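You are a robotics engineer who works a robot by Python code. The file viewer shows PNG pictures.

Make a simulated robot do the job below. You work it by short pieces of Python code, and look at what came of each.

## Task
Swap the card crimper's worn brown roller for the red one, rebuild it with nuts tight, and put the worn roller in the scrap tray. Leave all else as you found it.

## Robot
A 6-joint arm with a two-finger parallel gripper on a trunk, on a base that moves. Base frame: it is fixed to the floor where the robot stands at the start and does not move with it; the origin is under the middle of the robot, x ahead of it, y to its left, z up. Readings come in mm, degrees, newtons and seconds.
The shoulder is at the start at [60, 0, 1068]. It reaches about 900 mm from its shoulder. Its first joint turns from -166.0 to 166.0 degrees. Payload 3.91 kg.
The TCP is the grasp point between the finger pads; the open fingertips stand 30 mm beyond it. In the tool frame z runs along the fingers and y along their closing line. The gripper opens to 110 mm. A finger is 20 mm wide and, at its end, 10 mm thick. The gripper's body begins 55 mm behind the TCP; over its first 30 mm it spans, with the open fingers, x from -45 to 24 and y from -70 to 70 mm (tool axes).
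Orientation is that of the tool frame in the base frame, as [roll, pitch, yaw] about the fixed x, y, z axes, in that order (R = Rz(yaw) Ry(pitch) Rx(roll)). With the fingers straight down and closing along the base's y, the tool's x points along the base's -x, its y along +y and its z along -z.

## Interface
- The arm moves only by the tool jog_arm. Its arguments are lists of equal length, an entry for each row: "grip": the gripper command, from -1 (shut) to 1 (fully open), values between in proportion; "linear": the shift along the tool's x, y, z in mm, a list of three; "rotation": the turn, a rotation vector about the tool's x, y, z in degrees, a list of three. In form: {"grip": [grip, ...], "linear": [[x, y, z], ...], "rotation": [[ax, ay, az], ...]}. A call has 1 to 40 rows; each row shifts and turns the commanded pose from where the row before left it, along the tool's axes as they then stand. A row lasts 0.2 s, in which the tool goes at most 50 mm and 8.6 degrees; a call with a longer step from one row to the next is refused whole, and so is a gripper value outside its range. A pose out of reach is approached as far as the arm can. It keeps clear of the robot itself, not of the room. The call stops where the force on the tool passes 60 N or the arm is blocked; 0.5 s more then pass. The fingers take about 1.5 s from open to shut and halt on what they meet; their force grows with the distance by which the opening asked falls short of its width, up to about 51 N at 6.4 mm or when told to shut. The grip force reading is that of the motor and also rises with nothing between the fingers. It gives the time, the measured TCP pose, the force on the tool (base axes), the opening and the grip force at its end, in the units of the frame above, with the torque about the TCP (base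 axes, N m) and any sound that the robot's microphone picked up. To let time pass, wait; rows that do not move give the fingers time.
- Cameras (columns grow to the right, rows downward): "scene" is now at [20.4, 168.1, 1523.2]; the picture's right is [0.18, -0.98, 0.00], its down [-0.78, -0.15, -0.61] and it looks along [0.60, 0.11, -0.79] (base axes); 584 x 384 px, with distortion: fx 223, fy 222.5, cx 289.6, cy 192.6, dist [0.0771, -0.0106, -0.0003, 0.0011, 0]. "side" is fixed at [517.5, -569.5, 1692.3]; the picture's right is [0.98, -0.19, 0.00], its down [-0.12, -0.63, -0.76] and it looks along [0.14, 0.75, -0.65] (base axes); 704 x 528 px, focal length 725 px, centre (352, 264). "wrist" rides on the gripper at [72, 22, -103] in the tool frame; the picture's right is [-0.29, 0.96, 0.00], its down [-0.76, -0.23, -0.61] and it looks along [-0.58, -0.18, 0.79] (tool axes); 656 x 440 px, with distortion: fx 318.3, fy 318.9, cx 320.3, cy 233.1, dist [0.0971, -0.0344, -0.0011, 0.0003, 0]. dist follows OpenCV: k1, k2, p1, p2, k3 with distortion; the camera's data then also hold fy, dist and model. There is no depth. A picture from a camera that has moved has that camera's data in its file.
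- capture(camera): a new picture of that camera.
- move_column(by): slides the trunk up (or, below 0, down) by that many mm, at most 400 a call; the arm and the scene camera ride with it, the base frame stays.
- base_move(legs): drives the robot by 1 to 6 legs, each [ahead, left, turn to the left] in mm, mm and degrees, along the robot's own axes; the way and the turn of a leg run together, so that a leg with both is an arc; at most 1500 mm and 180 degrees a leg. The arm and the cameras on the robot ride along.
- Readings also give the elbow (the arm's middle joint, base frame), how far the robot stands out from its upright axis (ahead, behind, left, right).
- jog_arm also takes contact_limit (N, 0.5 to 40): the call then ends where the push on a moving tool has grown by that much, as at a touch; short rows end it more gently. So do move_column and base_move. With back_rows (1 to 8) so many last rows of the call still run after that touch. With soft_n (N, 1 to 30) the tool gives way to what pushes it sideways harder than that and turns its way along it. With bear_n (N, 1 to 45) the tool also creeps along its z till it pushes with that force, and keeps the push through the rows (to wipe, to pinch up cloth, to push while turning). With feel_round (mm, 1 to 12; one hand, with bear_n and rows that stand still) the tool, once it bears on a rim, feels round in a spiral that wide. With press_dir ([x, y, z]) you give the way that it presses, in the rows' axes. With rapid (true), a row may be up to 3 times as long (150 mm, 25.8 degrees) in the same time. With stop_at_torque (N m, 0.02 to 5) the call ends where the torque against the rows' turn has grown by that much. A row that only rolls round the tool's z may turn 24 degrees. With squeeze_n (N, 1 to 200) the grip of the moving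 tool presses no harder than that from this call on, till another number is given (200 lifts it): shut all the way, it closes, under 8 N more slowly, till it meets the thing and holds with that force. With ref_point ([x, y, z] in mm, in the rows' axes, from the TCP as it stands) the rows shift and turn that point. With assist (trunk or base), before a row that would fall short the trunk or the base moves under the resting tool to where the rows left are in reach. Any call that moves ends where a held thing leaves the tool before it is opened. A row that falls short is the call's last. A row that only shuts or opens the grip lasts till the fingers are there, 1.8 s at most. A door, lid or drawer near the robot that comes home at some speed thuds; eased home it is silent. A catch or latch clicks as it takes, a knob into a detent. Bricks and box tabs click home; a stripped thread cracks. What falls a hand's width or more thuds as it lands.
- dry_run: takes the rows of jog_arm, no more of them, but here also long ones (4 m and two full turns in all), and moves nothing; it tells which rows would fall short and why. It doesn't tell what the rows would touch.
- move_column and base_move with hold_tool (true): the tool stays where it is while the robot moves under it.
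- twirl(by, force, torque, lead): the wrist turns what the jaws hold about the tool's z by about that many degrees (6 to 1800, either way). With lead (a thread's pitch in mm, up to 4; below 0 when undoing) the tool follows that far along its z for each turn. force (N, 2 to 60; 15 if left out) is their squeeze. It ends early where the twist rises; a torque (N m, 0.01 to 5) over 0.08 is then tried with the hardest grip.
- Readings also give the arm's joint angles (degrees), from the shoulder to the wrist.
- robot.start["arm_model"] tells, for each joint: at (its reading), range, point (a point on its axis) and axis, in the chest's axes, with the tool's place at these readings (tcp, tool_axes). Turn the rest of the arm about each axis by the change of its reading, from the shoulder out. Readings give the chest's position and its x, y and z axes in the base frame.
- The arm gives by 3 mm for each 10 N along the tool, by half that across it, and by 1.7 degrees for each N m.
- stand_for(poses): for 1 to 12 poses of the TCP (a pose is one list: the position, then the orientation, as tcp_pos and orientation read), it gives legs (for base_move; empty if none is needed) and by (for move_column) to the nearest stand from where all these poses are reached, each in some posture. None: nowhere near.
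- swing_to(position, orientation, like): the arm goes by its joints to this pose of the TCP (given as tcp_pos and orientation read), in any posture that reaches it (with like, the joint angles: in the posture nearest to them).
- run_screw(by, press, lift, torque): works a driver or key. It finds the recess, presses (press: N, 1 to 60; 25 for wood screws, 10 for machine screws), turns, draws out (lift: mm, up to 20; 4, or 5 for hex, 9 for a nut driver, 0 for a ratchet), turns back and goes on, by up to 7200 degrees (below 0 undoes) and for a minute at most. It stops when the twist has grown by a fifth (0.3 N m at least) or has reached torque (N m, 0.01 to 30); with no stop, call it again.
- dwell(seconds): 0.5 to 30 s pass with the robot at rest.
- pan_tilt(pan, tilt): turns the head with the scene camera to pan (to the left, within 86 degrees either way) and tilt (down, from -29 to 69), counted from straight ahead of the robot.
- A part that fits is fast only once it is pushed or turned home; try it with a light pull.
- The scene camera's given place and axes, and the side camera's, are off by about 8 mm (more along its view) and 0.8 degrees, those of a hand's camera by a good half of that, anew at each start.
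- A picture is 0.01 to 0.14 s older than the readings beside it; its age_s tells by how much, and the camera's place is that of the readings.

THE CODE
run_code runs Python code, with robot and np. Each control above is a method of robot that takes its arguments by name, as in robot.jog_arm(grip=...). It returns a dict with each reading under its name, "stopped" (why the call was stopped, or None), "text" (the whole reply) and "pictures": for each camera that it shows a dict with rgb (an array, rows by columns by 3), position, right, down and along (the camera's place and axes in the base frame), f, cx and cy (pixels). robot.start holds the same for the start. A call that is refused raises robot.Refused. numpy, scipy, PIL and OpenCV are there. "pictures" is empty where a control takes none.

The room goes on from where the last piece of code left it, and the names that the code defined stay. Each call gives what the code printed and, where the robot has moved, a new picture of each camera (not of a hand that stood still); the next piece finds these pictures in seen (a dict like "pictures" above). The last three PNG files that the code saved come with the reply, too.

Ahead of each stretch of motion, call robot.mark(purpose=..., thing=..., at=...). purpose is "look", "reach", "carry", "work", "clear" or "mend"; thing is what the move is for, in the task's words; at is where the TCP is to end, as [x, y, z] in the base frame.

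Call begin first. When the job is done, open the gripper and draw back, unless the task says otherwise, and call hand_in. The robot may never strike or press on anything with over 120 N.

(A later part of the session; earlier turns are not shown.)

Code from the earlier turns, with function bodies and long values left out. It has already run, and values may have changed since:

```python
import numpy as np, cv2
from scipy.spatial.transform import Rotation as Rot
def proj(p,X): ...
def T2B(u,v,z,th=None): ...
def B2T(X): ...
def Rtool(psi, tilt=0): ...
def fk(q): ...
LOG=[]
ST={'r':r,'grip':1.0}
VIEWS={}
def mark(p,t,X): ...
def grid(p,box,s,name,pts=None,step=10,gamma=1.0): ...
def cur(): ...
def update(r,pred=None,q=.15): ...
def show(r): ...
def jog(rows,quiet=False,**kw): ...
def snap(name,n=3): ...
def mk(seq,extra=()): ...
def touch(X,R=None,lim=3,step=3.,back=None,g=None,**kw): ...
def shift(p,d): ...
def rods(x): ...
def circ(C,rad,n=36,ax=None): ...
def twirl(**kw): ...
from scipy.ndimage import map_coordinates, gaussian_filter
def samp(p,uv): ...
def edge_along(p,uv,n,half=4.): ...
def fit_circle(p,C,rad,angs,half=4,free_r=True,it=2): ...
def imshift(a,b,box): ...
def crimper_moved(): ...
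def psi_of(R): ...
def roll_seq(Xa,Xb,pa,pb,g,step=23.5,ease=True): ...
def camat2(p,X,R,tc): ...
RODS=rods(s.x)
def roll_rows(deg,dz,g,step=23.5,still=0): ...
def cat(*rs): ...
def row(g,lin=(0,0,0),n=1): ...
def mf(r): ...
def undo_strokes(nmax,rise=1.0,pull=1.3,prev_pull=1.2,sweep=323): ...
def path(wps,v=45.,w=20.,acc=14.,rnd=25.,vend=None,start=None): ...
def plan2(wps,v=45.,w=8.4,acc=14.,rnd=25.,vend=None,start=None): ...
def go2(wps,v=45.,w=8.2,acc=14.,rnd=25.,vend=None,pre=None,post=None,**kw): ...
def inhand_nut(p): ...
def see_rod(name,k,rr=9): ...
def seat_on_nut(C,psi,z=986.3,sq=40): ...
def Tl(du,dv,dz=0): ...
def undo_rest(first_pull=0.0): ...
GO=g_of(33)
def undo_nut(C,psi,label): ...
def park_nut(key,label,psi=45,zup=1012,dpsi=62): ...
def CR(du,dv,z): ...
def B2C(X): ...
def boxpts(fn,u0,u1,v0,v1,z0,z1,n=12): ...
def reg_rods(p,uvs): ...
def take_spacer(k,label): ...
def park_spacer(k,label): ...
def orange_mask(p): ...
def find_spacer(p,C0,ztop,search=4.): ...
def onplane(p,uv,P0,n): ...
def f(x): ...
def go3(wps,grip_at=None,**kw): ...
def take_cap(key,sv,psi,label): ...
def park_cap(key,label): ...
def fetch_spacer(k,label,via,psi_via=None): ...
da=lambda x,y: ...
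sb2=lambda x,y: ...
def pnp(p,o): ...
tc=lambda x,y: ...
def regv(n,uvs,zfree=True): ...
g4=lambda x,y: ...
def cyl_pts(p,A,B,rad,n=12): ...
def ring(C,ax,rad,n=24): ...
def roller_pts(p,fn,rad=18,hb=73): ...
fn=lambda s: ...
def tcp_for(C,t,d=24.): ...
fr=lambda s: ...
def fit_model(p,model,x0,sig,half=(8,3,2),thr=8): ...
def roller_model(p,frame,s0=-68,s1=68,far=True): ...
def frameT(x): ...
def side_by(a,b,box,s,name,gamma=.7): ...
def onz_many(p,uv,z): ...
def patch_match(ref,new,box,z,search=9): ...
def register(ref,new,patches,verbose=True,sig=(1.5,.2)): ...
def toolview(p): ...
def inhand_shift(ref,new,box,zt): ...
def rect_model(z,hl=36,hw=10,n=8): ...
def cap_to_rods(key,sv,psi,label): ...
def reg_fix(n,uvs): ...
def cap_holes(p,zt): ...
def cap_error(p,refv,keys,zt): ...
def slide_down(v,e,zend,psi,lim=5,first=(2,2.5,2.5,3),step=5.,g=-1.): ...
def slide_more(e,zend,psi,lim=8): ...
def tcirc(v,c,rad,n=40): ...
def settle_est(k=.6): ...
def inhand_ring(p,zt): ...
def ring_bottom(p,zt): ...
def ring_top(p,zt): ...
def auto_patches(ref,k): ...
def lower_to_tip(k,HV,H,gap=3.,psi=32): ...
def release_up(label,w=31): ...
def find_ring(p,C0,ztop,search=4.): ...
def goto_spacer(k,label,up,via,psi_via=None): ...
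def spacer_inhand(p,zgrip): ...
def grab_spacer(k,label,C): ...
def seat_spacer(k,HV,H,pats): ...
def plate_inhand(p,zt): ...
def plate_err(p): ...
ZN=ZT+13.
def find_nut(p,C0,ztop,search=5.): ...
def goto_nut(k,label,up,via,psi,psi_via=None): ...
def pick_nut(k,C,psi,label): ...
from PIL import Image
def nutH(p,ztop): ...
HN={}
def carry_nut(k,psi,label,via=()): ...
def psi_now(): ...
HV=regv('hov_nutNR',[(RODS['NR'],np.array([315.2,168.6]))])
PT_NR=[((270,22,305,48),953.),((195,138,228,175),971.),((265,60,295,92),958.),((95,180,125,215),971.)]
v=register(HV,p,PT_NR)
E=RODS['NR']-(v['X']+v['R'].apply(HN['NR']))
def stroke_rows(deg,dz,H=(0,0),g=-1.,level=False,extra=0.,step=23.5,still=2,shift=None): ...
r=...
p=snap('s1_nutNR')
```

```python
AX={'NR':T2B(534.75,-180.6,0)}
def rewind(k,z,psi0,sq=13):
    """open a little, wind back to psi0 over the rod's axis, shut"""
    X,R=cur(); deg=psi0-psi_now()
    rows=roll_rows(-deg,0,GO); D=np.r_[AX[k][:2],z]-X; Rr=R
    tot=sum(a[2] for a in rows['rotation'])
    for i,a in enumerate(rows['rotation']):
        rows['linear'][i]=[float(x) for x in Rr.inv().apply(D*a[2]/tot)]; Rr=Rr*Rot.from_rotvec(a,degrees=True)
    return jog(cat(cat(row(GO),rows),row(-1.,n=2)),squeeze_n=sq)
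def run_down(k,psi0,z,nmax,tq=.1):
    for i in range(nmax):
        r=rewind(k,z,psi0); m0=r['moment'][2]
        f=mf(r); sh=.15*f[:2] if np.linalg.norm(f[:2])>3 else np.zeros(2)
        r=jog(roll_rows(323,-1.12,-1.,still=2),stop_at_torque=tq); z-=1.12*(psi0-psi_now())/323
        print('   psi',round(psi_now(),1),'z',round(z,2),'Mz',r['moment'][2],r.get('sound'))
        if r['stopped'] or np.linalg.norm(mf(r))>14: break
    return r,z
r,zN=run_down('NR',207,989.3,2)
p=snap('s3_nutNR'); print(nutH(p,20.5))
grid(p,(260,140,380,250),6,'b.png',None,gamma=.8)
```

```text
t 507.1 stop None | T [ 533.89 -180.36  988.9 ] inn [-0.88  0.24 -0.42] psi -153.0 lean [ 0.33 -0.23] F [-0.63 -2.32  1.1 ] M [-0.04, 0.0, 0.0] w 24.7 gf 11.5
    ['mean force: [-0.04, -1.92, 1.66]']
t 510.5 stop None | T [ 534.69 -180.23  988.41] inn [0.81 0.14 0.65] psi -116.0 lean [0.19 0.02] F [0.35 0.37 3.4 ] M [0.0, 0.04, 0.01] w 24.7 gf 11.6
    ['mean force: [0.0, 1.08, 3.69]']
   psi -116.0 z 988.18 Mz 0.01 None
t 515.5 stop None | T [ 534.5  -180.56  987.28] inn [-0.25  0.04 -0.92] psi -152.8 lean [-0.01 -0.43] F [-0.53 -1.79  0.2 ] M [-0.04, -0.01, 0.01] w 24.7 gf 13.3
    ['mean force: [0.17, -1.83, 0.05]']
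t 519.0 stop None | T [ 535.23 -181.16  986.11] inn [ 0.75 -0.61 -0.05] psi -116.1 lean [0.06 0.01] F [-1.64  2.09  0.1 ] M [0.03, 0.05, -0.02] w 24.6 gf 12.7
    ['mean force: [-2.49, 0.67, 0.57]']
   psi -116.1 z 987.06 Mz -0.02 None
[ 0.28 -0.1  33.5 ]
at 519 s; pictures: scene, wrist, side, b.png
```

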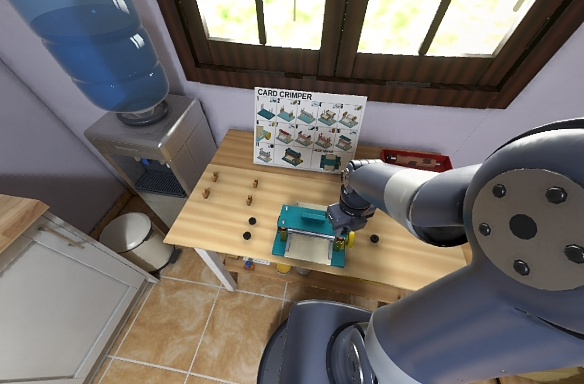

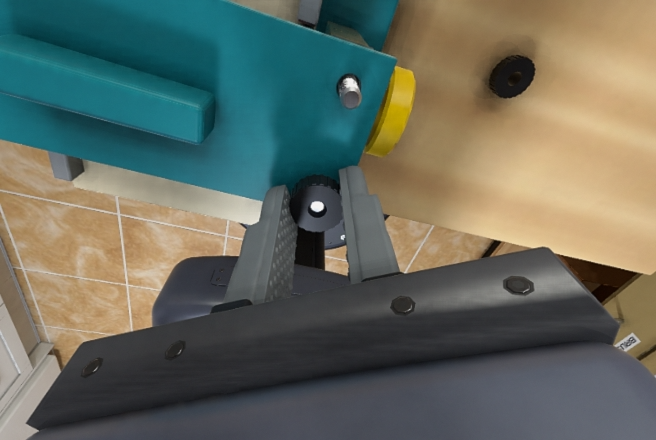

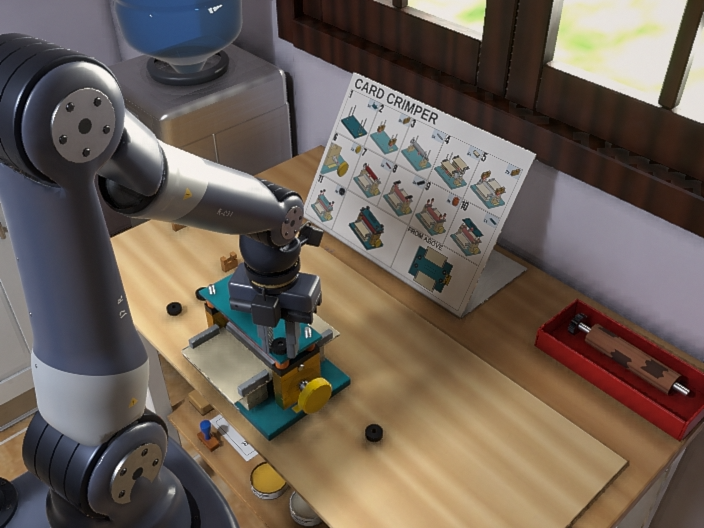

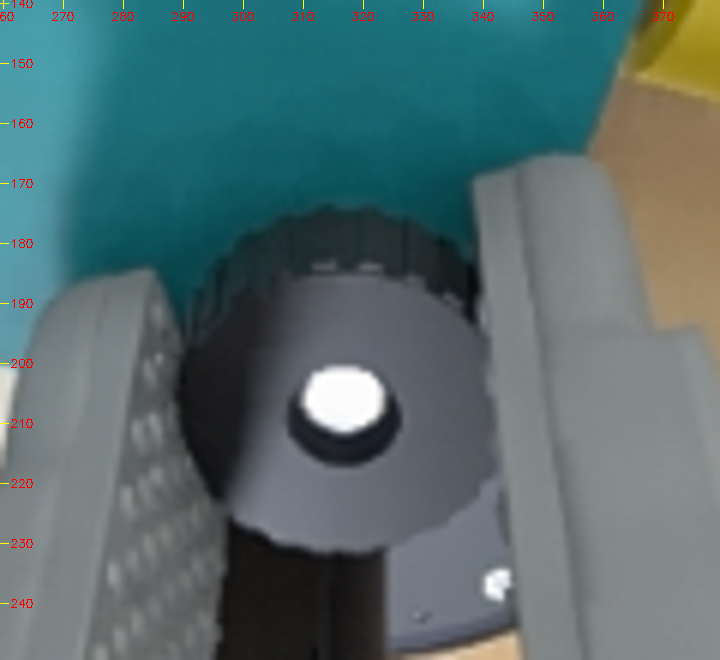

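```python
r,zN=run_down('NR',207,987.3,2)
print(r['text'])
p=snap('s5_nutNR')
grid(p,(260,140,380,250),6,'b.png',None,gamma=.8)
```

```text
t 524.0 stop None | T [ 535.07 -179.65  987.35] inn [0.32 0.97 0.06] psi -152.7 lean [ 0.33 -0.16] F [0.99 1.39 0.1 ] M [0.01, 0.01, 0.03] w 25.5 gf 8.1
    ['mean force: [0.59, 1.61, 0.86]']
t 527.5 stop None | T [ 535.21 -180.2   985.95] inn [ 0.14 -0.56 -0.29] psi -115.7 lean [-0.12 -0.05] F [-1.13 -2.    1.3 ] M [-0.02, 0.0, -0.04] w 25.5 gf 8.1
    ['mean force: [0.73, -2.08, 0.96]']
   psi -115.7 z 986.18 Mz -0.04 None
t 532.5 stop None | T [ 535.31 -180.37  985.93] inn [ 0.58  0.24 -0.26] psi -152.9 lean [ 0.08 -0.3 ] F [-0.03 -4.58  1.4 ] M [-0.02, -0.01, -0.03] w 25.3 gf 13.3
    ['mean force: [2.49, -4.29, 0.83]']
t 534.7 stop stopped in row 9: the torque grew by the amount asked; the commanded pose is now the measured one | T [ 536.21 -180.13  985.2 ] inn None psi 50.3 lean [ 0.23 -0.28] F [ 1.88 -2.47  0.  ] M [-0.06, -0.08, -0.01] w 24.7 gf 10.8
    ['stopped in row 9: the torque grew by the amount asked; the commanded pose is now the measured one']
   psi 50.3 z 985.64 Mz -0.01 None
time_s: 534.7
tcp_pos: [551.4, 131.7, 986.2]
orientation: [-179.7, 0.2, -129.6]
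ft_force: [2.9, -1.1, 0.0]
moment: [-0.06, -0.08, -0.01]
width: 24.7
grasp_force: 10.8
joint angles: [-13.6, 13.1, 0.0, 117.0, -0.5, 49.7, -4.5]
elbow: [381.5, -38.0, 1427.9]
joints allow a turn about the tool's z of: [170.0, -160.0]
trunk travel left (down, up): [-508.0, 82.0]
robot x, y, heading: [292.8, -106.3, 31.7]
stands out: [396.0, 296.0, 296.0, 296.0]
chest position: [293.5, -107.9, 1067.5]
chest axes: [[0.8497, 0.5273, -0.0003], [-0.5273, 0.8497, -0.0004], [0.0, 0.0005, 1.0]]
head pan, tilt: [10.6, 52.4]
stopped in row 9: the torque grew by the amount asked; the commanded pose is now the measured one
at 535 s; pictures: scene, wrist, side, b.png
```

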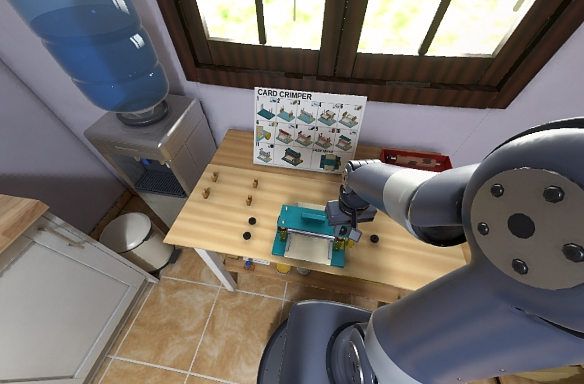

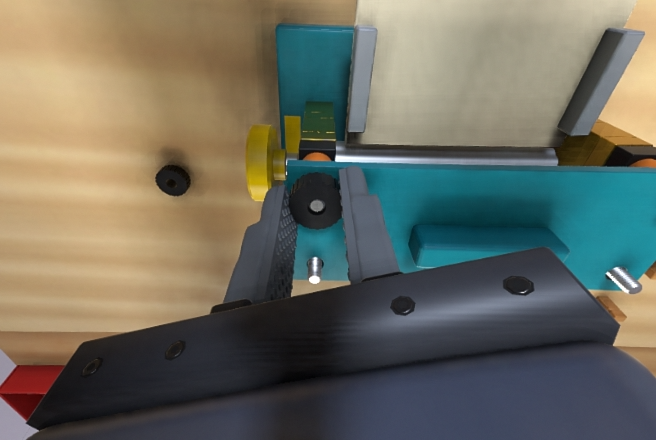

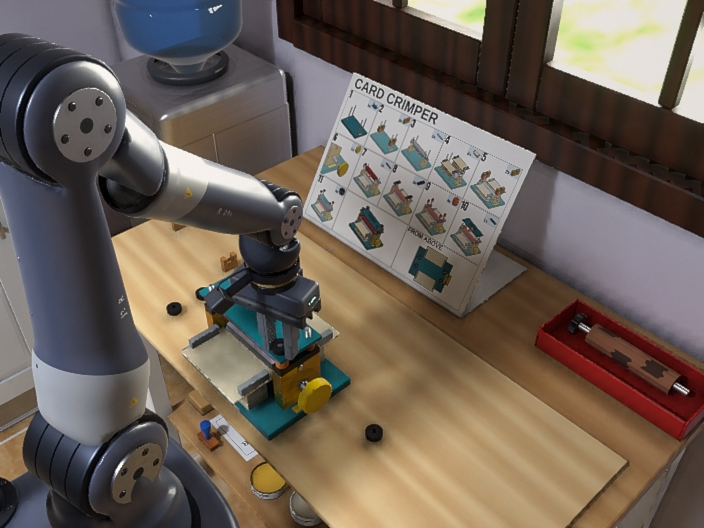

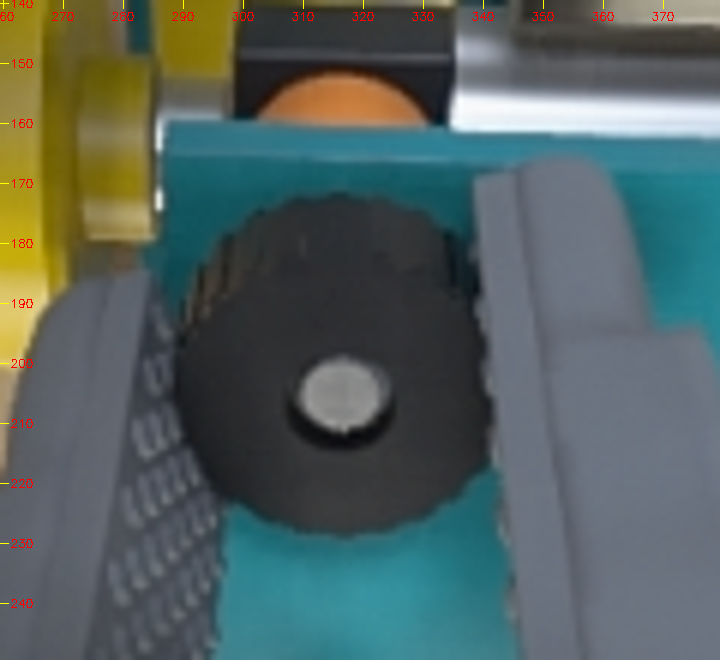

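```python
def tighten(tq=.3,sq=35,step=3.,n=25):
    p0=psi_now()
    rows=cat(row(-1.,n=2),dict(grip=[-1.]*n,linear=[[0.,0.,step*1.25/360]]*n,rotation=[[0.,0.,step]]*n))
    r=jog(rows,stop_at_torque=tq,squeeze_n=sq); print('turned',round(p0-psi_now(),1),'Mz',r['moment'][2],[l for l in r['text'].split('\n') if 'sound' in l or 'hear' in l]); return r
pa=VIEWS['s5_nutNR']
r=tighten(); print(r['text'])
p=snap('t_nutNR')
grid(p,(260,140,380,250),6,'b.png',None,gamma=.6)
```

```text
t 539.7 stop stopped in row 11: the torque grew by the amount asked; the commanded pose is now the measured one | T [ 537.02 -180.55  985.63] inn None psi 24.8 lean [ 0.04 -0.36] F [ 0.01 -3.19  1.5 ] M [0.09, 0.0, -0.16] w 24.4 gf 33.2
    ['stopped in row 11: the torque grew by the amount asked; the commanded pose is now the measured one']
turned 25.5 Mz -0.16 []
time_s: 539.7
tcp_pos: [551.9, 131.6, 986.1]
orientation: [-179.6, 0.1, -155.2]
ft_force: [1.7, -2.7, 1.5]
moment: [0.09, 0.0, -0.16]
width: 24.4
grasp_force: 33.2
joint angles: [-13.6, 13.3, 0.0, 116.8, -0.6, 49.9, 20.9]
elbow: [381.7, -36.8, 1431.3]
joints allow a turn about the tool's z of: [150.0, -190.0]
trunk travel left (down, up): [-508.0, 82.0]
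robot x, y, heading: [292.8, -106.3, 31.7]
stands out: [397.0, 296.0, 296.0, 296.0]
chest position: [293.4, -108.1, 1067.6]
chest axes: [[0.8497, 0.5273, -0.0002], [-0.5273, 0.8497, -0.0004], [-0.0001, 0.0004, 1.0]]
head pan, tilt: [10.6, 52.4]
stopped in row 11: the torque grew by the amount asked; the commanded pose is now the measured one
at 540 s; pictures: scene, wrist, side, b.png
```

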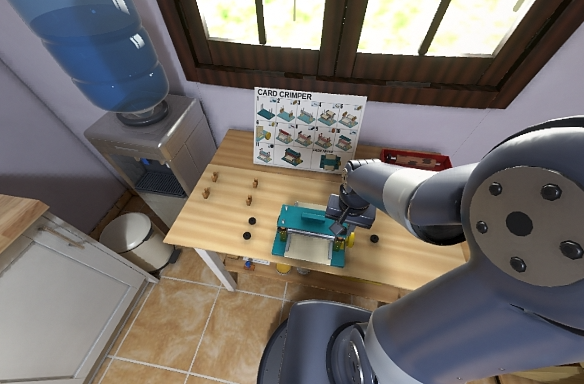

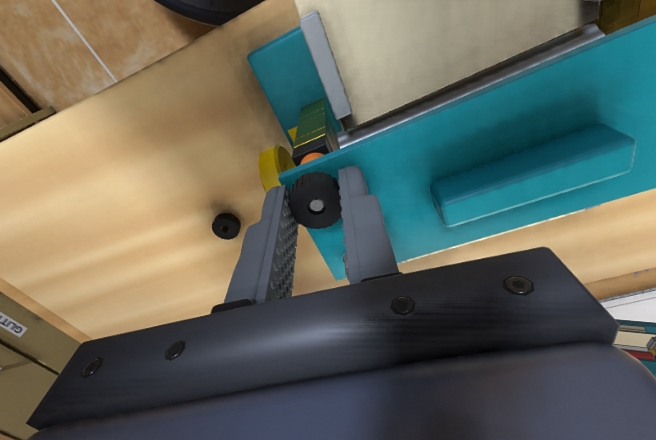

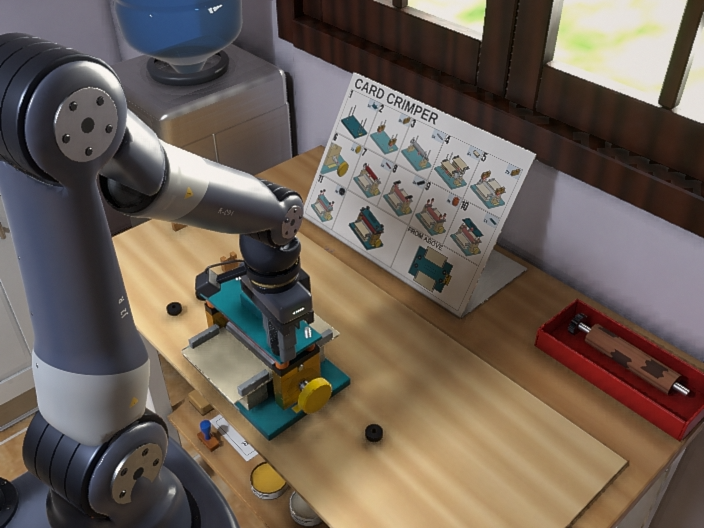

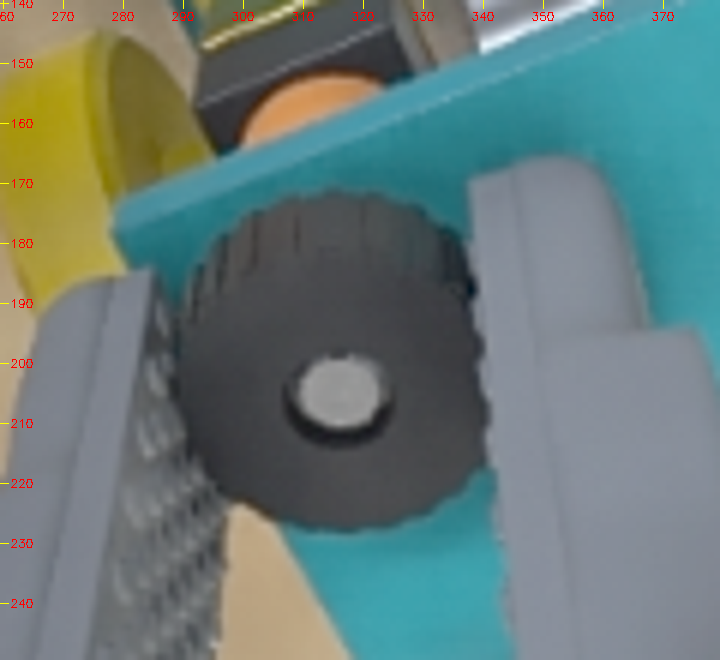

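```python
import re
for i,t in enumerate(LOG):
    d={l.split(':')[0]:l.split(':',1)[1].strip() for l in t.split('\n') if ':' in l}
    try:
        ts=float(d['time_s'])
    except: continue
    if ts<110:
        st=[l for l in t.split('\n') if l.startswith('stopped') or 'roll' in l or 'twist' in l or 'sound' in l]
        print(i,ts,d['tcp_pos'],d['joint angles'].split(',')[-1],d['moment'],d['width'],d['grasp_force'],[s[:110] for s in st])
```

```text
0 4.7 [551.4, 139.0, 1050.2]  14.2] [0.04, 0.0, -0.03] 46.4 0.1 []
1 5.8 [552.2, 133.0, 1010.3]  13.1] [-0.04, 0.0, 0.03] 42.5 0.0 []
2 6.5 [551.8, 131.9, 991.7]  12.4] [0.0, 0.0, 0.02] 42.5 0.2 []
3 8.2 [552.8, 132.1, 983.1]  12.3] [-0.02, 0.05, 0.0] 41.9 0.0 ['stopped in row 6: the force on the tool changed by as much as was asked; the commanded pose now lies on the ro']
4 8.8 [551.9, 131.3, 983.1]  13.1] [-0.01, -0.01, -0.01] 35.1 0.0 []
5 41.7 [548.6, 131.6, 986.1]  13.2] [-0.01, 0.0, 0.03] 40.1 0.0 ['fingers rolled: -360.0']
6 43.7 [551.2, 131.0, 985.5]  161.1] [-0.02, -0.04, -0.01] 36.2 0.1 []
7 45.4 [551.0, 131.4, 987.8]  160.8] [0.02, -0.02, -0.02] 25.0 12.9 []
8 47.7 [550.2, 130.0, 987.5]  12.8] [-0.07, 0.0, -0.02] 25.0 13.7 []
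9 50.6 [549.8, 131.3, 988.8]  -162.3] [-0.04, -0.04, 0.0] 24.9 13.5 []
10 54.4 [549.3, 131.5, 988.3]  161.0] [0.02, 0.02, 0.01] 33.4 0.0 []
11 59.2 [549.1, 131.3, 988.9]  -162.0] [-0.07, 0.01, 0.03] 24.8 13.6 []
12 63.1 [548.7, 131.5, 989.4]  161.0] [0.02, 0.0, -0.03] 32.7 0.1 []
13 67.6 [550.3, 131.5, 990.7]  -162.4] [0.03, -0.06, -0.03] 25.0 12.8 []
14 71.2 [548.4, 131.5, 992.0]  160.9] [-0.03, -0.06, -0.02] 32.9 0.1 []
15 75.9 [548.6, 130.3, 993.6]  -162.2] [-0.01, 0.01, -0.02] 25.2 12.3 []
16 76.8 [549.5, 131.4, 1009.1]  -162.4] [-0.01, -0.03, -0.04] 25.2 12.5 []
17 81.9 [615.5, 25.3, 874.1]  -24.2] [-0.01, -0.01, 0.01] 25.2 12.6 []
18 83.6 [615.4, 25.3, 861.9]  -24.3] [0.01, -0.03, -0.01] 25.2 12.4 ['stopped in row 6: the force on the tool changed by as much as was asked; the commanded pose now lies on the ro']
19 84.2 [615.6, 25.7, 861.7]  -24.2] [-0.01, -0.03, 0.0] 37.4 0.1 []
20 89.7 [589.8, 157.6, 1006.7]  160.8] [0.02, -0.01, 0.02] 37.4 0.0 []
21 91.8 [590.7, 156.0, 986.8]  161.9] [0.09, 0.01, -0.05] 24.8 39.5 []
22 92.5 [590.8, 156.0, 986.8]  159.9] [-0.01, -0.13, -0.12] 24.8 40.2 []
23 93.4 [590.8, 156.0, 986.8]  155.7] [0.02, -0.09, -0.12] 24.8 40.0 []
24 97.1 [589.5, 155.1, 988.5]  -161.8] [-0.09, 0.01, -0.06] 25.1 17.8 []
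25 101.0 [590.9, 155.0, 988.7]  162.1] [-0.03, -0.01, 0.0] 33.4 0.1 []
26 105.6 [590.0, 156.2, 990.4]  -161.7] [0.01, -0.07, 0.03] 24.6 11.2 []
27 109.5 [590.3, 156.1, 990.3]  161.8] [0.0, -0.02, 0.01] 32.8 0.2 []
at 540 s; pictures: none, as the robot has not moved
```

```python
def nip(deg,n=2):
    p0=psi_now()
    r=jog(cat(dict(grip=[-1.]*n,linear=[[0.,0.,0.]]*n,rotation=[[0.,0.,deg/n]]*n),row(-1.,n=1))); print('nip',round(p0-psi_now(),1),'Mz',r['moment'][2]); return r
r=nip(6); print(r['text'])
```

```text
t 540.4 stop None | T [ 536.6  -180.37  985.05] inn [-0.42  0.17 -0.57] psi 20.0 lean [ 0.09 -0.48] F [-0.87 -3.47  1.5 ] M [-0.03, -0.04, 0.28] w 24.4 gf 33.7
nip 4.8 Mz 0.28
time_s: 540.4
tcp_pos: [550.3, 131.5, 984.9]
orientation: [-179.5, 0.3, -160.0]
ft_force: [1.1, -3.4, 1.5]
moment: [-0.03, -0.04, 0.28]
width: 24.4
grasp_force: 33.7
joint angles: [-13.6, 13.3, 0.0, 116.7, -0.6, 50.0, 25.8]
elbow: [381.7, -36.8, 1431.3]
joints allow a turn about the tool's z of: [140.0, -200.0]
trunk travel left (down, up): [-508.0, 82.0]
robot x, y, heading: [292.8, -106.3, 31.7]
stands out: [397.0, 296.0, 296.0, 296.0]
chest position: [293.5, -108.1, 1067.5]
chest axes: [[0.8496, 0.5274, -0.0002], [-0.5274, 0.8496, -0.0003], [0.0, 0.0004, 1.0]]
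head pan, tilt: [10.6, 52.4]
at 540 s; pictures: scene, wrist, side
```

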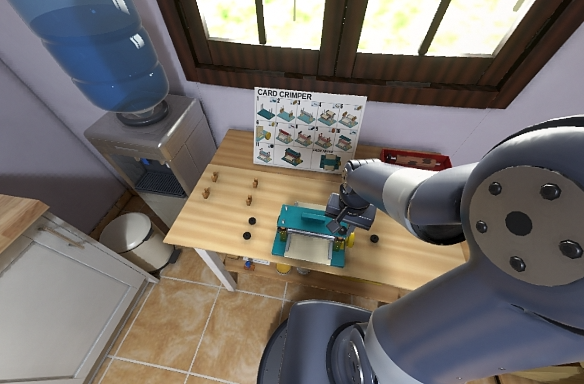

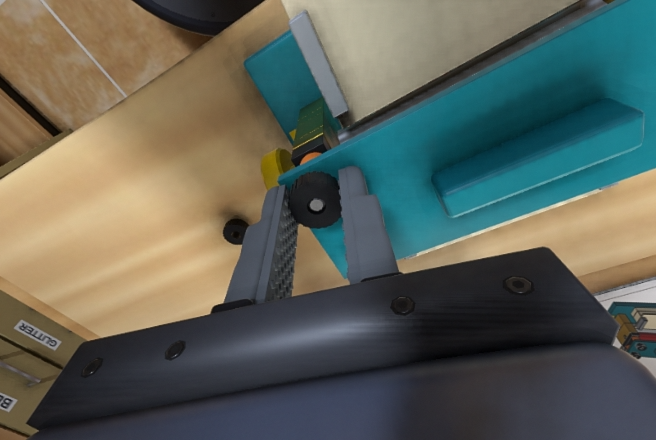

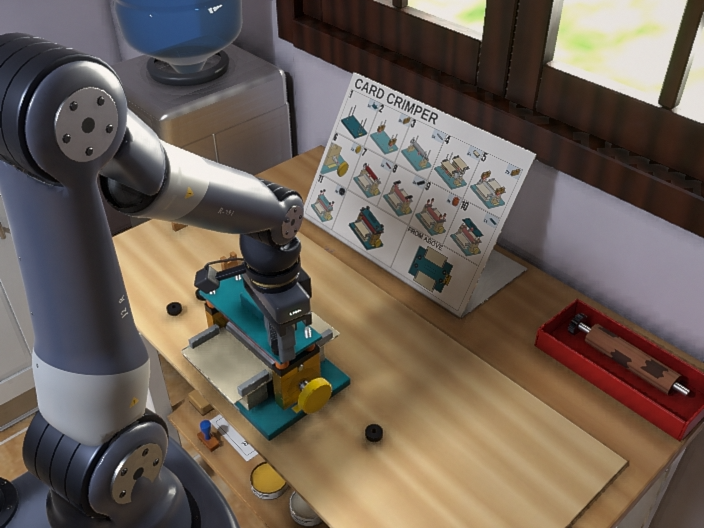

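```python
p=snap('t2_nutNR',6)
def unwrap_nut(p,zt,rr=12.9,dz=(1,11)):
    an=np.radians(np.arange(-60,60.1,.5))+np.radians(17.6); out=[]
    h=nutH(p,zt)
    for d in np.linspace(*dz,40):
        P=p['X']+p['R'].apply(np.c_[h[0]+rr*np.cos(an),h[1]+rr*np.sin(an),0*an+zt+d]); uv=proj(p,P)
        out.append(map_coordinates(p['rgb'].astype(float).mean(2),uv.T[::-1],order=3))
    return np.array(out)
tiles=[np.array(Image.fromarray(VIEWS[n]['rgb'][165:235,280:350]).resize((490,490),Image.BICUBIC)) for n in ['s5_nutNR','t_nutNR','t2_nutNR']]
im=np.hstack(tiles).astype(float); Image.fromarray(np.clip(255*(im/110.)**.8,0,255).astype(np.uint8)).save('a.png')
```

```text
at 540 s; pictures: a.png
```

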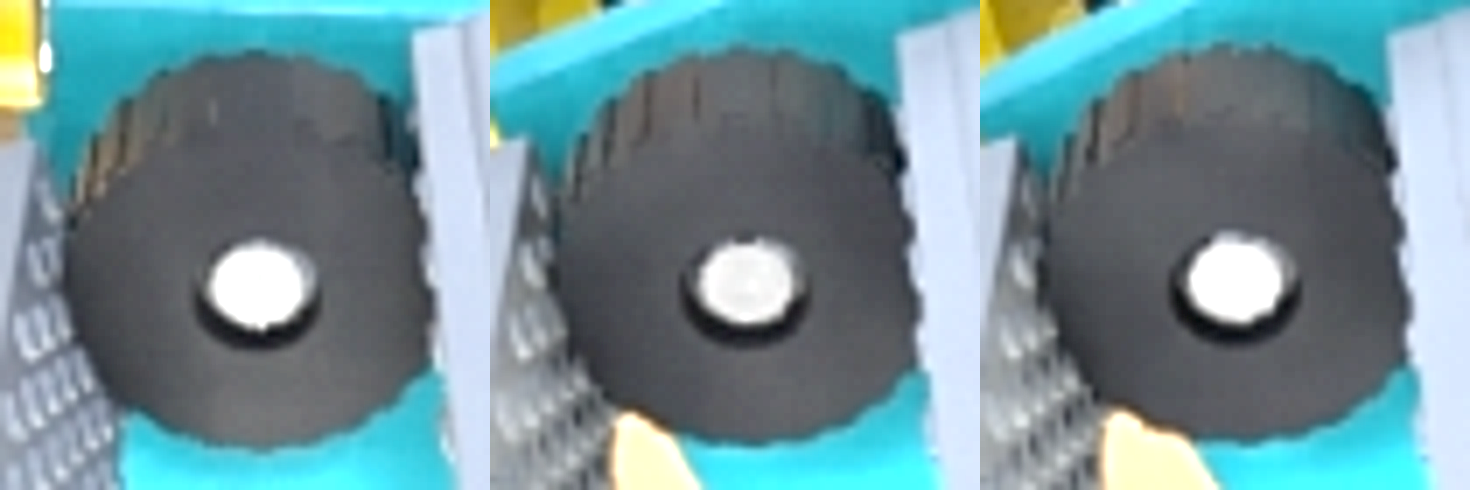

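```python
r=nip(7)
p=snap('t3_nutNR',6)
tiles=[np.array(Image.fromarray(VIEWS[n]['rgb'][165:235,280:350]).resize((490,490),Image.BICUBIC)) for n in ['t_nutNR','t2_nutNR','t3_nutNR']]
im=np.hstack(tiles).astype(float); Image.fromarray(np.clip(255*(im/110.)**.8,0,255).astype(np.uint8)).save('a.png')
```

```text
t 541.2 stop None | T [ 536.59 -180.26  984.87] inn [-0.01  0.22 -0.36] psi 12.9 lean [ 0.07 -0.46] F [ 0.84 -2.06  0.7 ] M [0.01, -0.03, 0.44] w 24.5 gf 33.5
nip 7.1 Mz 0.44
at 541 s; pictures: scene, wrist, side, a.png
```

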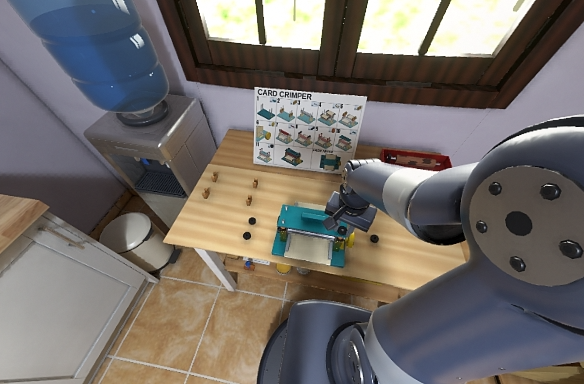

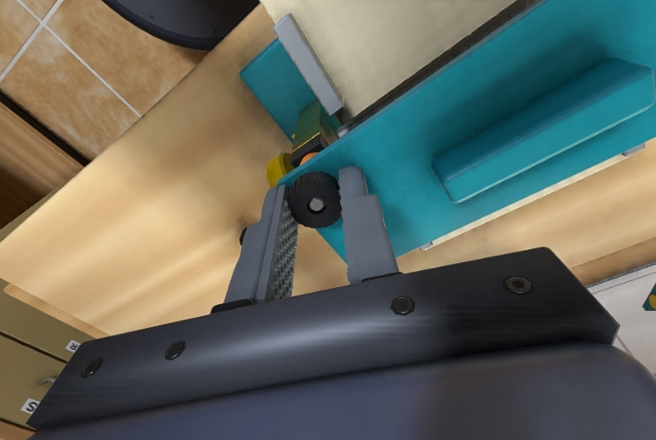

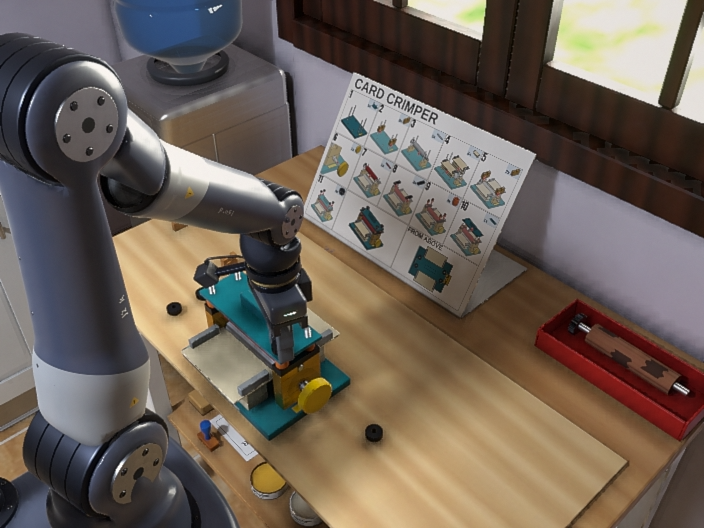

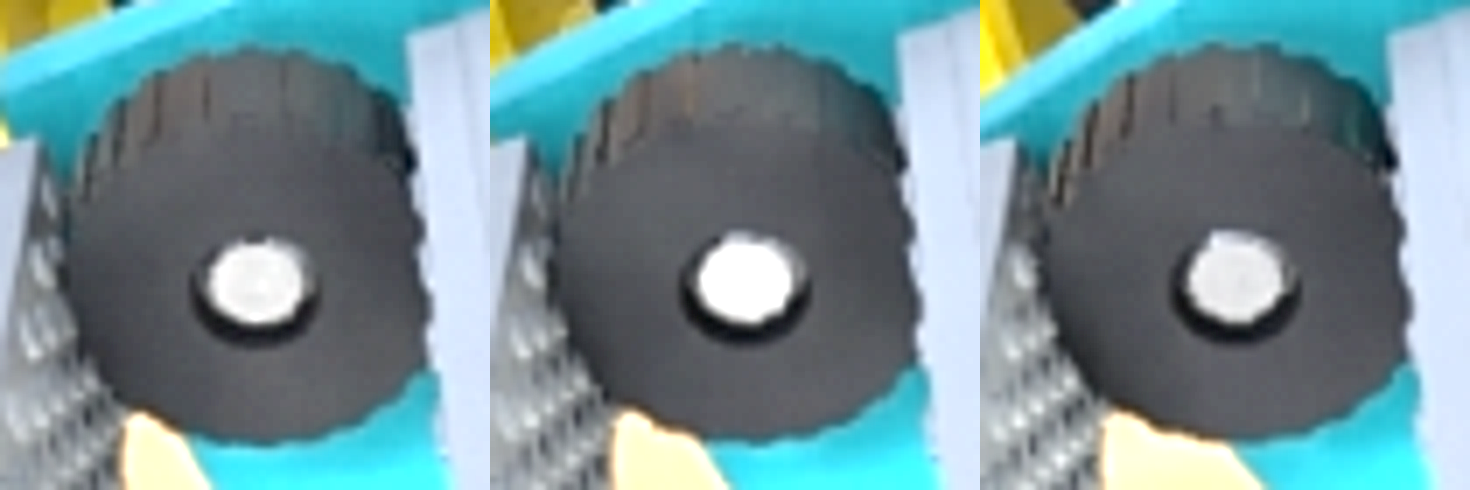

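```python
r=release_up('near right nut',38)
C,ok=goto_nut('FR','far right nut',32,T2B(585,-285,1012),122,85); print(ok)
```

```text
t 546.0 stop None | T [ 594.97 -304.91  888.79] inn [-0.76  0.48  0.42] psi 121.4 lean [-0.23  0.05] F [ 0.18  0.48 -0.5 ] M [-0.01, 0.04, 0.0] w 38.2 gf 0.0
nut [ 595.53 -305.28  840.3 ] [ 595.73 -305.39  862.37] 12.74685640354462 0.10759889975971859 14.436807563025969
True
at 546 s; pictures: scene, wrist, side, b.png
```

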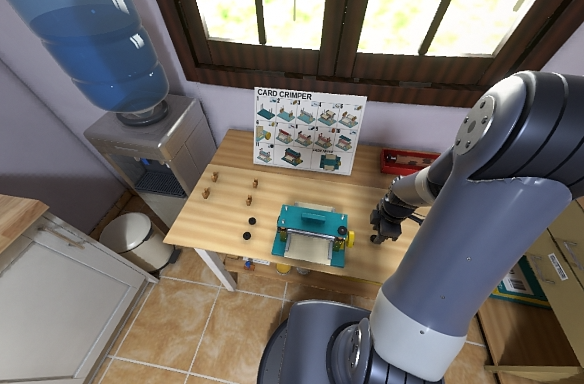

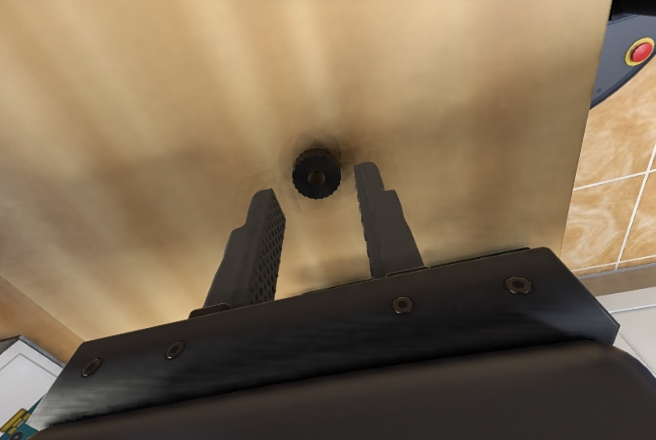

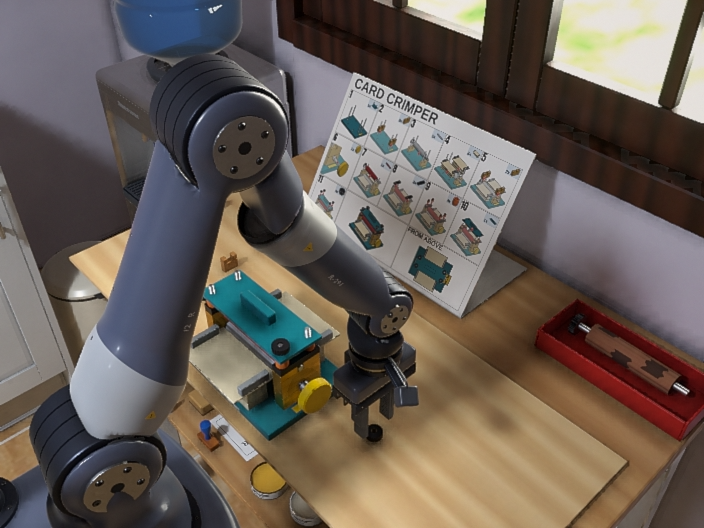

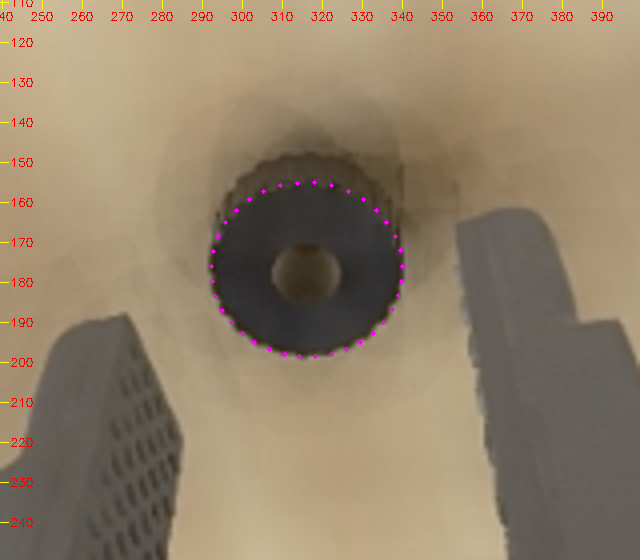

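```python
p=pick_nut('FR',C,122,'far right nut')
zt=p['X'][2]-ZN; HN['FR']=nutH(p,zt); print(HN['FR'],ST['r']['width'])
if 24<ST['r']['width']<26 and np.abs(HN['FR'][:2]).max()<3:
    p=carry_nut('FR',205,'far right nut',via=[(T2B(594,-290,1035),170,None)])
    print(nutH(p,zt))
```

```text
t 547.1 stop None | T [ 595.39 -305.51  860.94] inn [-0.26 -0.42  0.26] psi 122.0 lean [0.16 0.04] F [-0.56 -0.71 -0.2 ] M [0.02, -0.01, -0.02] w 38.2 gf 0.0
t 549.0 stop None | T [ 595.33 -305.64  860.85] inn [-0.14 -0.35 -0.23] psi 122.0 lean [0.16 0.04] F [-0.33 -0.15  0.7 ] M [0.02, -0.04, -0.03] w 24.6 gf 19.2
    ['mean force: [-0.11, 0.21, 0.32]']
[ 0.18 -0.24 33.55] 24.6
t 552.2 stop None | T [ 580.93 -181.04 1026.21] inn [-1.99 -0.18 -0.64] psi -155.1 lean [ 0.17 -0.26] F [-0.54  0.46 -0.9 ] M [0.02, 0.0, 0.0] w 24.6 gf 19.1
[-11.5, 14.4, 0.0, 106.1, -0.2, 59.4, -161.6]
pred [315.44 165.43] blob [314.84 164.09]
[ 0.12 -0.26 33.55]
at 552 s; pictures: scene, wrist, side, b.png
```

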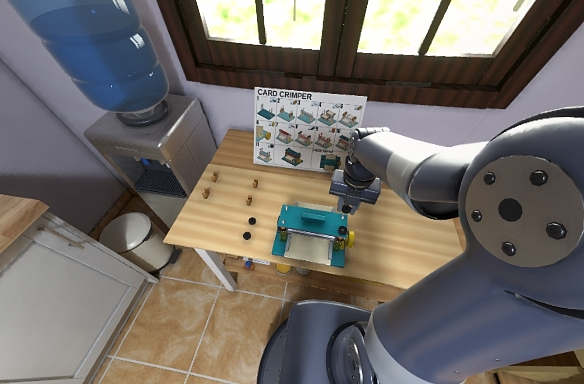

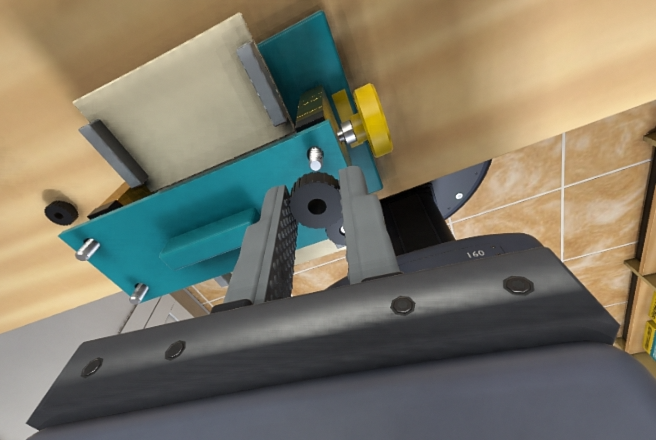

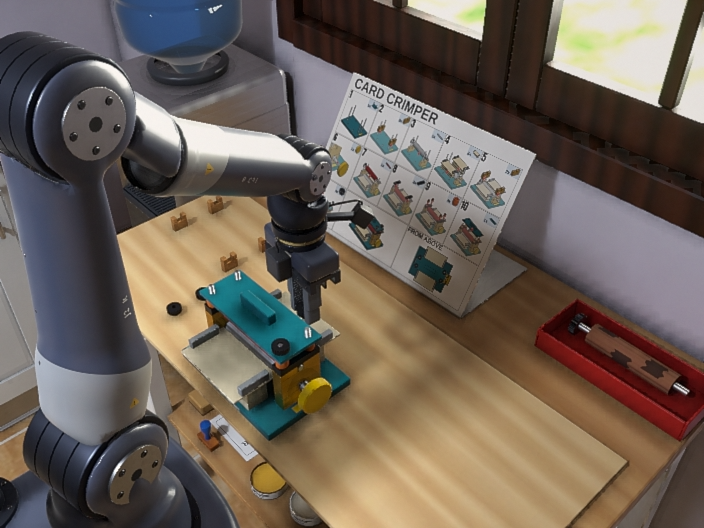

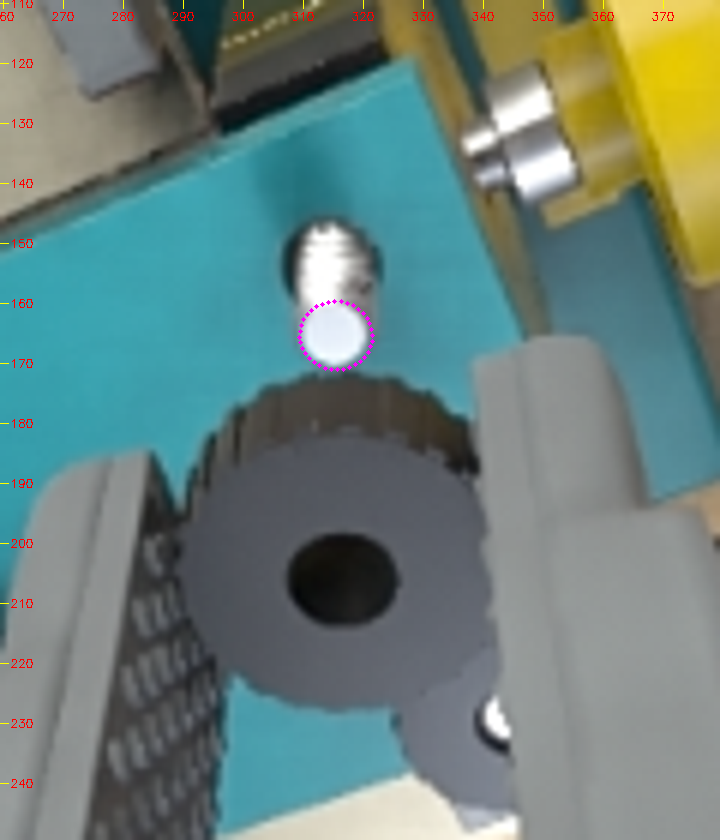

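```python
HB=np.array([.6,.3,0])
HN['FR']=nutH(VIEWS['hov_nutFR'],20.55)+HB
HV=regv('hov_nutFR',[(RODS['FR'],np.array([315.2,165.2]))])
r=lower_to_tip('FR',HV,HN['FR'],3.,205)
p2=snap('low_nutFR')
PT=[((316,112,334,130),953.),((157,238,185,270),971.),((76,238,102,262),959.),((240,208,260,228),968.)]
v=register(HV,p2,PT)
E=RODS['FR']-(v['X']+v['R'].apply(HN['FR'])); print('E',B2T(E))
if np.linalg.norm(E[:2])<1.6 and -5<E[2]<-1.5:
    r=slide_down(v,E,988.,205,lim=4,first=(2,2,2,2))
    p=snap('on_nutFR'); print(nutH(p,20.55))
    v=register(HV,p,PT); E=RODS['FR']-(v['X']+v['R'].apply(HN['FR'])); print('E',B2T(E))
    grid(p,(260,140,380,250),6,'b.png',None,gamma=.8)
```

```text
hov_nutFR [-0.15 -0.07  0.05] [-0.  0. -0.] 0.011370624337246227
t 553.3 stop None | T [ 582.09 -180.05 1002.37] inn [-0.29  0.92  1.1 ] psi -155.0 lean [0.03 0.07] F [-0.35 -0.37 -1.  ] M [0.01, 0.02, 0.02] w 24.6 gf 18.9
reg [-1.03  0.88 -0.66] [ 0.06  0.01 -0.18] cc [0.94, 0.89, 0.91, 0.14] res 0.5127300348589756
E [ 1.15 -1.42 -2.91]
at 553 s; pictures: scene, wrist, side
```

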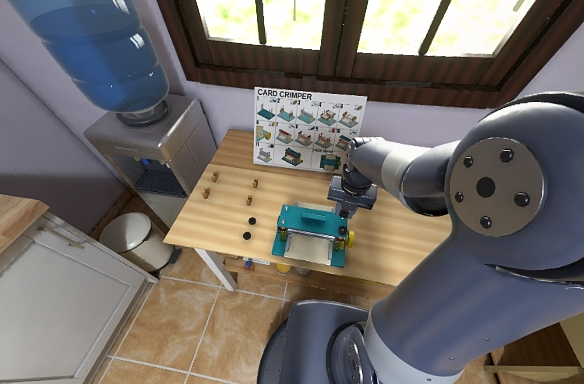

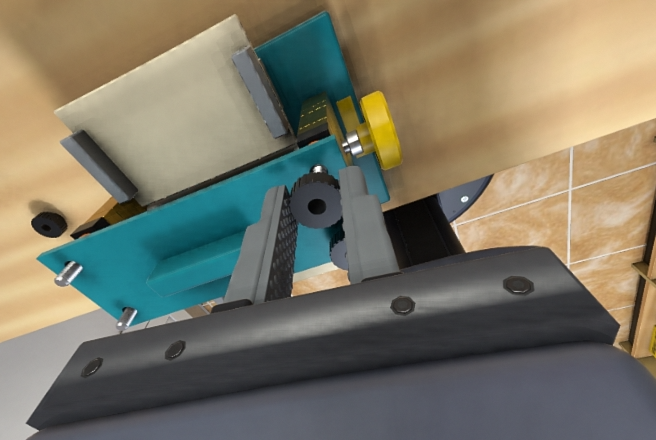

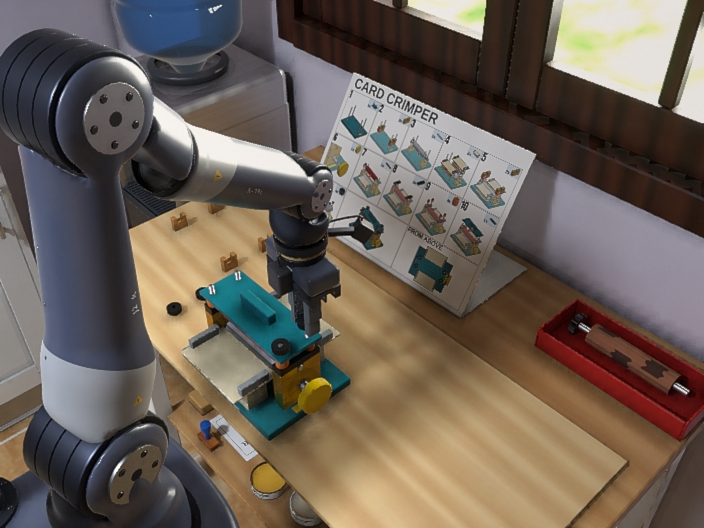

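```python
r=slide_down(v,E,988.,205,lim=4,first=(.7,1,1.5,2,2))
p=snap('on_nutFR'); print(nutH(p,20.55))
v=register(HV,p,PT[:3]); E=RODS['FR']-(v['X']+v['R'].apply(HN['FR'])); print('E',B2T(E))
grid(p,(260,140,380,250),6,'b.png',None,gamma=.8)
```

```text
t 554.9 stop stopped in row 5: the force on the tool changed by as much as was asked; the commanded pose now lies on the row's line, as far along as the tool got | T [ 583.4  -181.42  999.56] inn None psi -155.0 lean [0.08 0.22] F [-0.36 -0.01  0.3 ] M [0.01, 0.01, 0.01] w 24.6 gf 18.7
    ["stopped in row 5: the force on the tool changed by as much as was asked; the commanded pose now lies on the row's line, as far along as the tool got"]
[ 0.14 -0.29 33.55]
reg [-1.09  0.49 -0.72] [ 0.11  0.01 -0.21] cc [0.93, 0.88, 0.87] res 0.724162827588657
E [-0.15  0.23 -0.04]
at 555 s; pictures: scene, wrist, side, b.png
```

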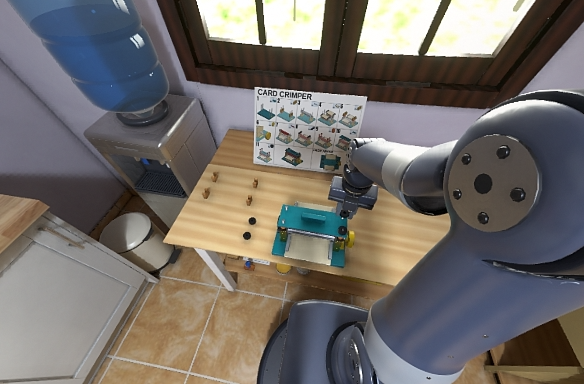

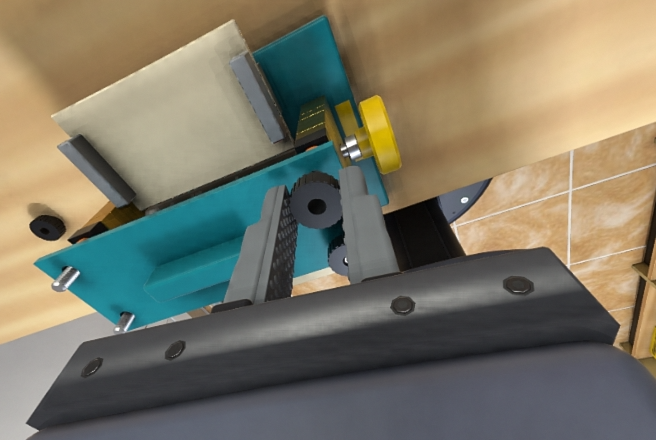

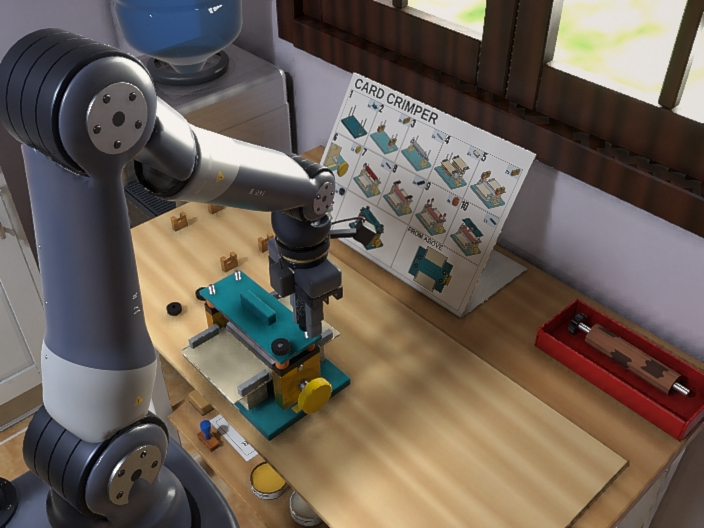

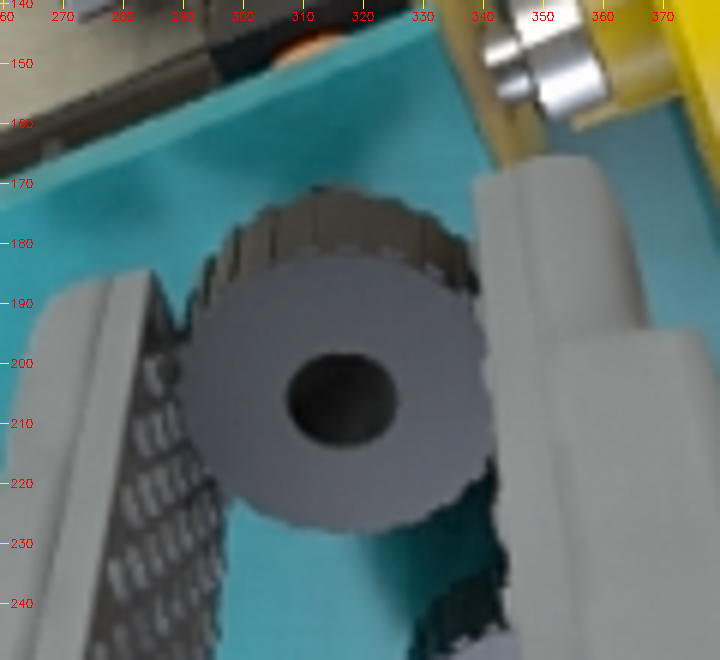

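```python
r=jog(row(-1.,n=3),bear_n=5,feel_round=1.5)
p=snap('on2_nutFR'); print(nutH(p,20.55))
v=register(HV,p,PT[:3]); E=RODS['FR']-(v['X']+v['R'].apply(HN['FR'])); print('E',B2T(E))
grid(p,(260,140,380,250),6,'b.png',None,gamma=.8)
```

```text
t 560.8 stop stopped in row 3: it sank and bears again, or is held from two sides; the commanded pose is now the measured one | T [ 582.31 -180.19  990.74] inn None psi -155.6 lean [ 0.08 -0.05] F [-0.97 -2.69  0.1 ] M [0.01, 0.01, 0.0] w 24.6 gf 18.6
    ['mean force: [-1.23, 0.25, 3.65]', 'the tool went since the first touch: [-0.1, 0.2, -0.1]', 'stopped in row 3: it sank and bears again, or is held from two sides; the commanded pose is now the measured one']
[-0.15 -0.2  33.55]
reg [-0.9   0.07 -0.13] [ 0.33  0.03 -0.18] cc [0.92, 0.85, 0.85] res 1.088048771845365
E [ 0.7  -0.54  8.19]
at 561 s; pictures: scene, wrist, side, b.png
```

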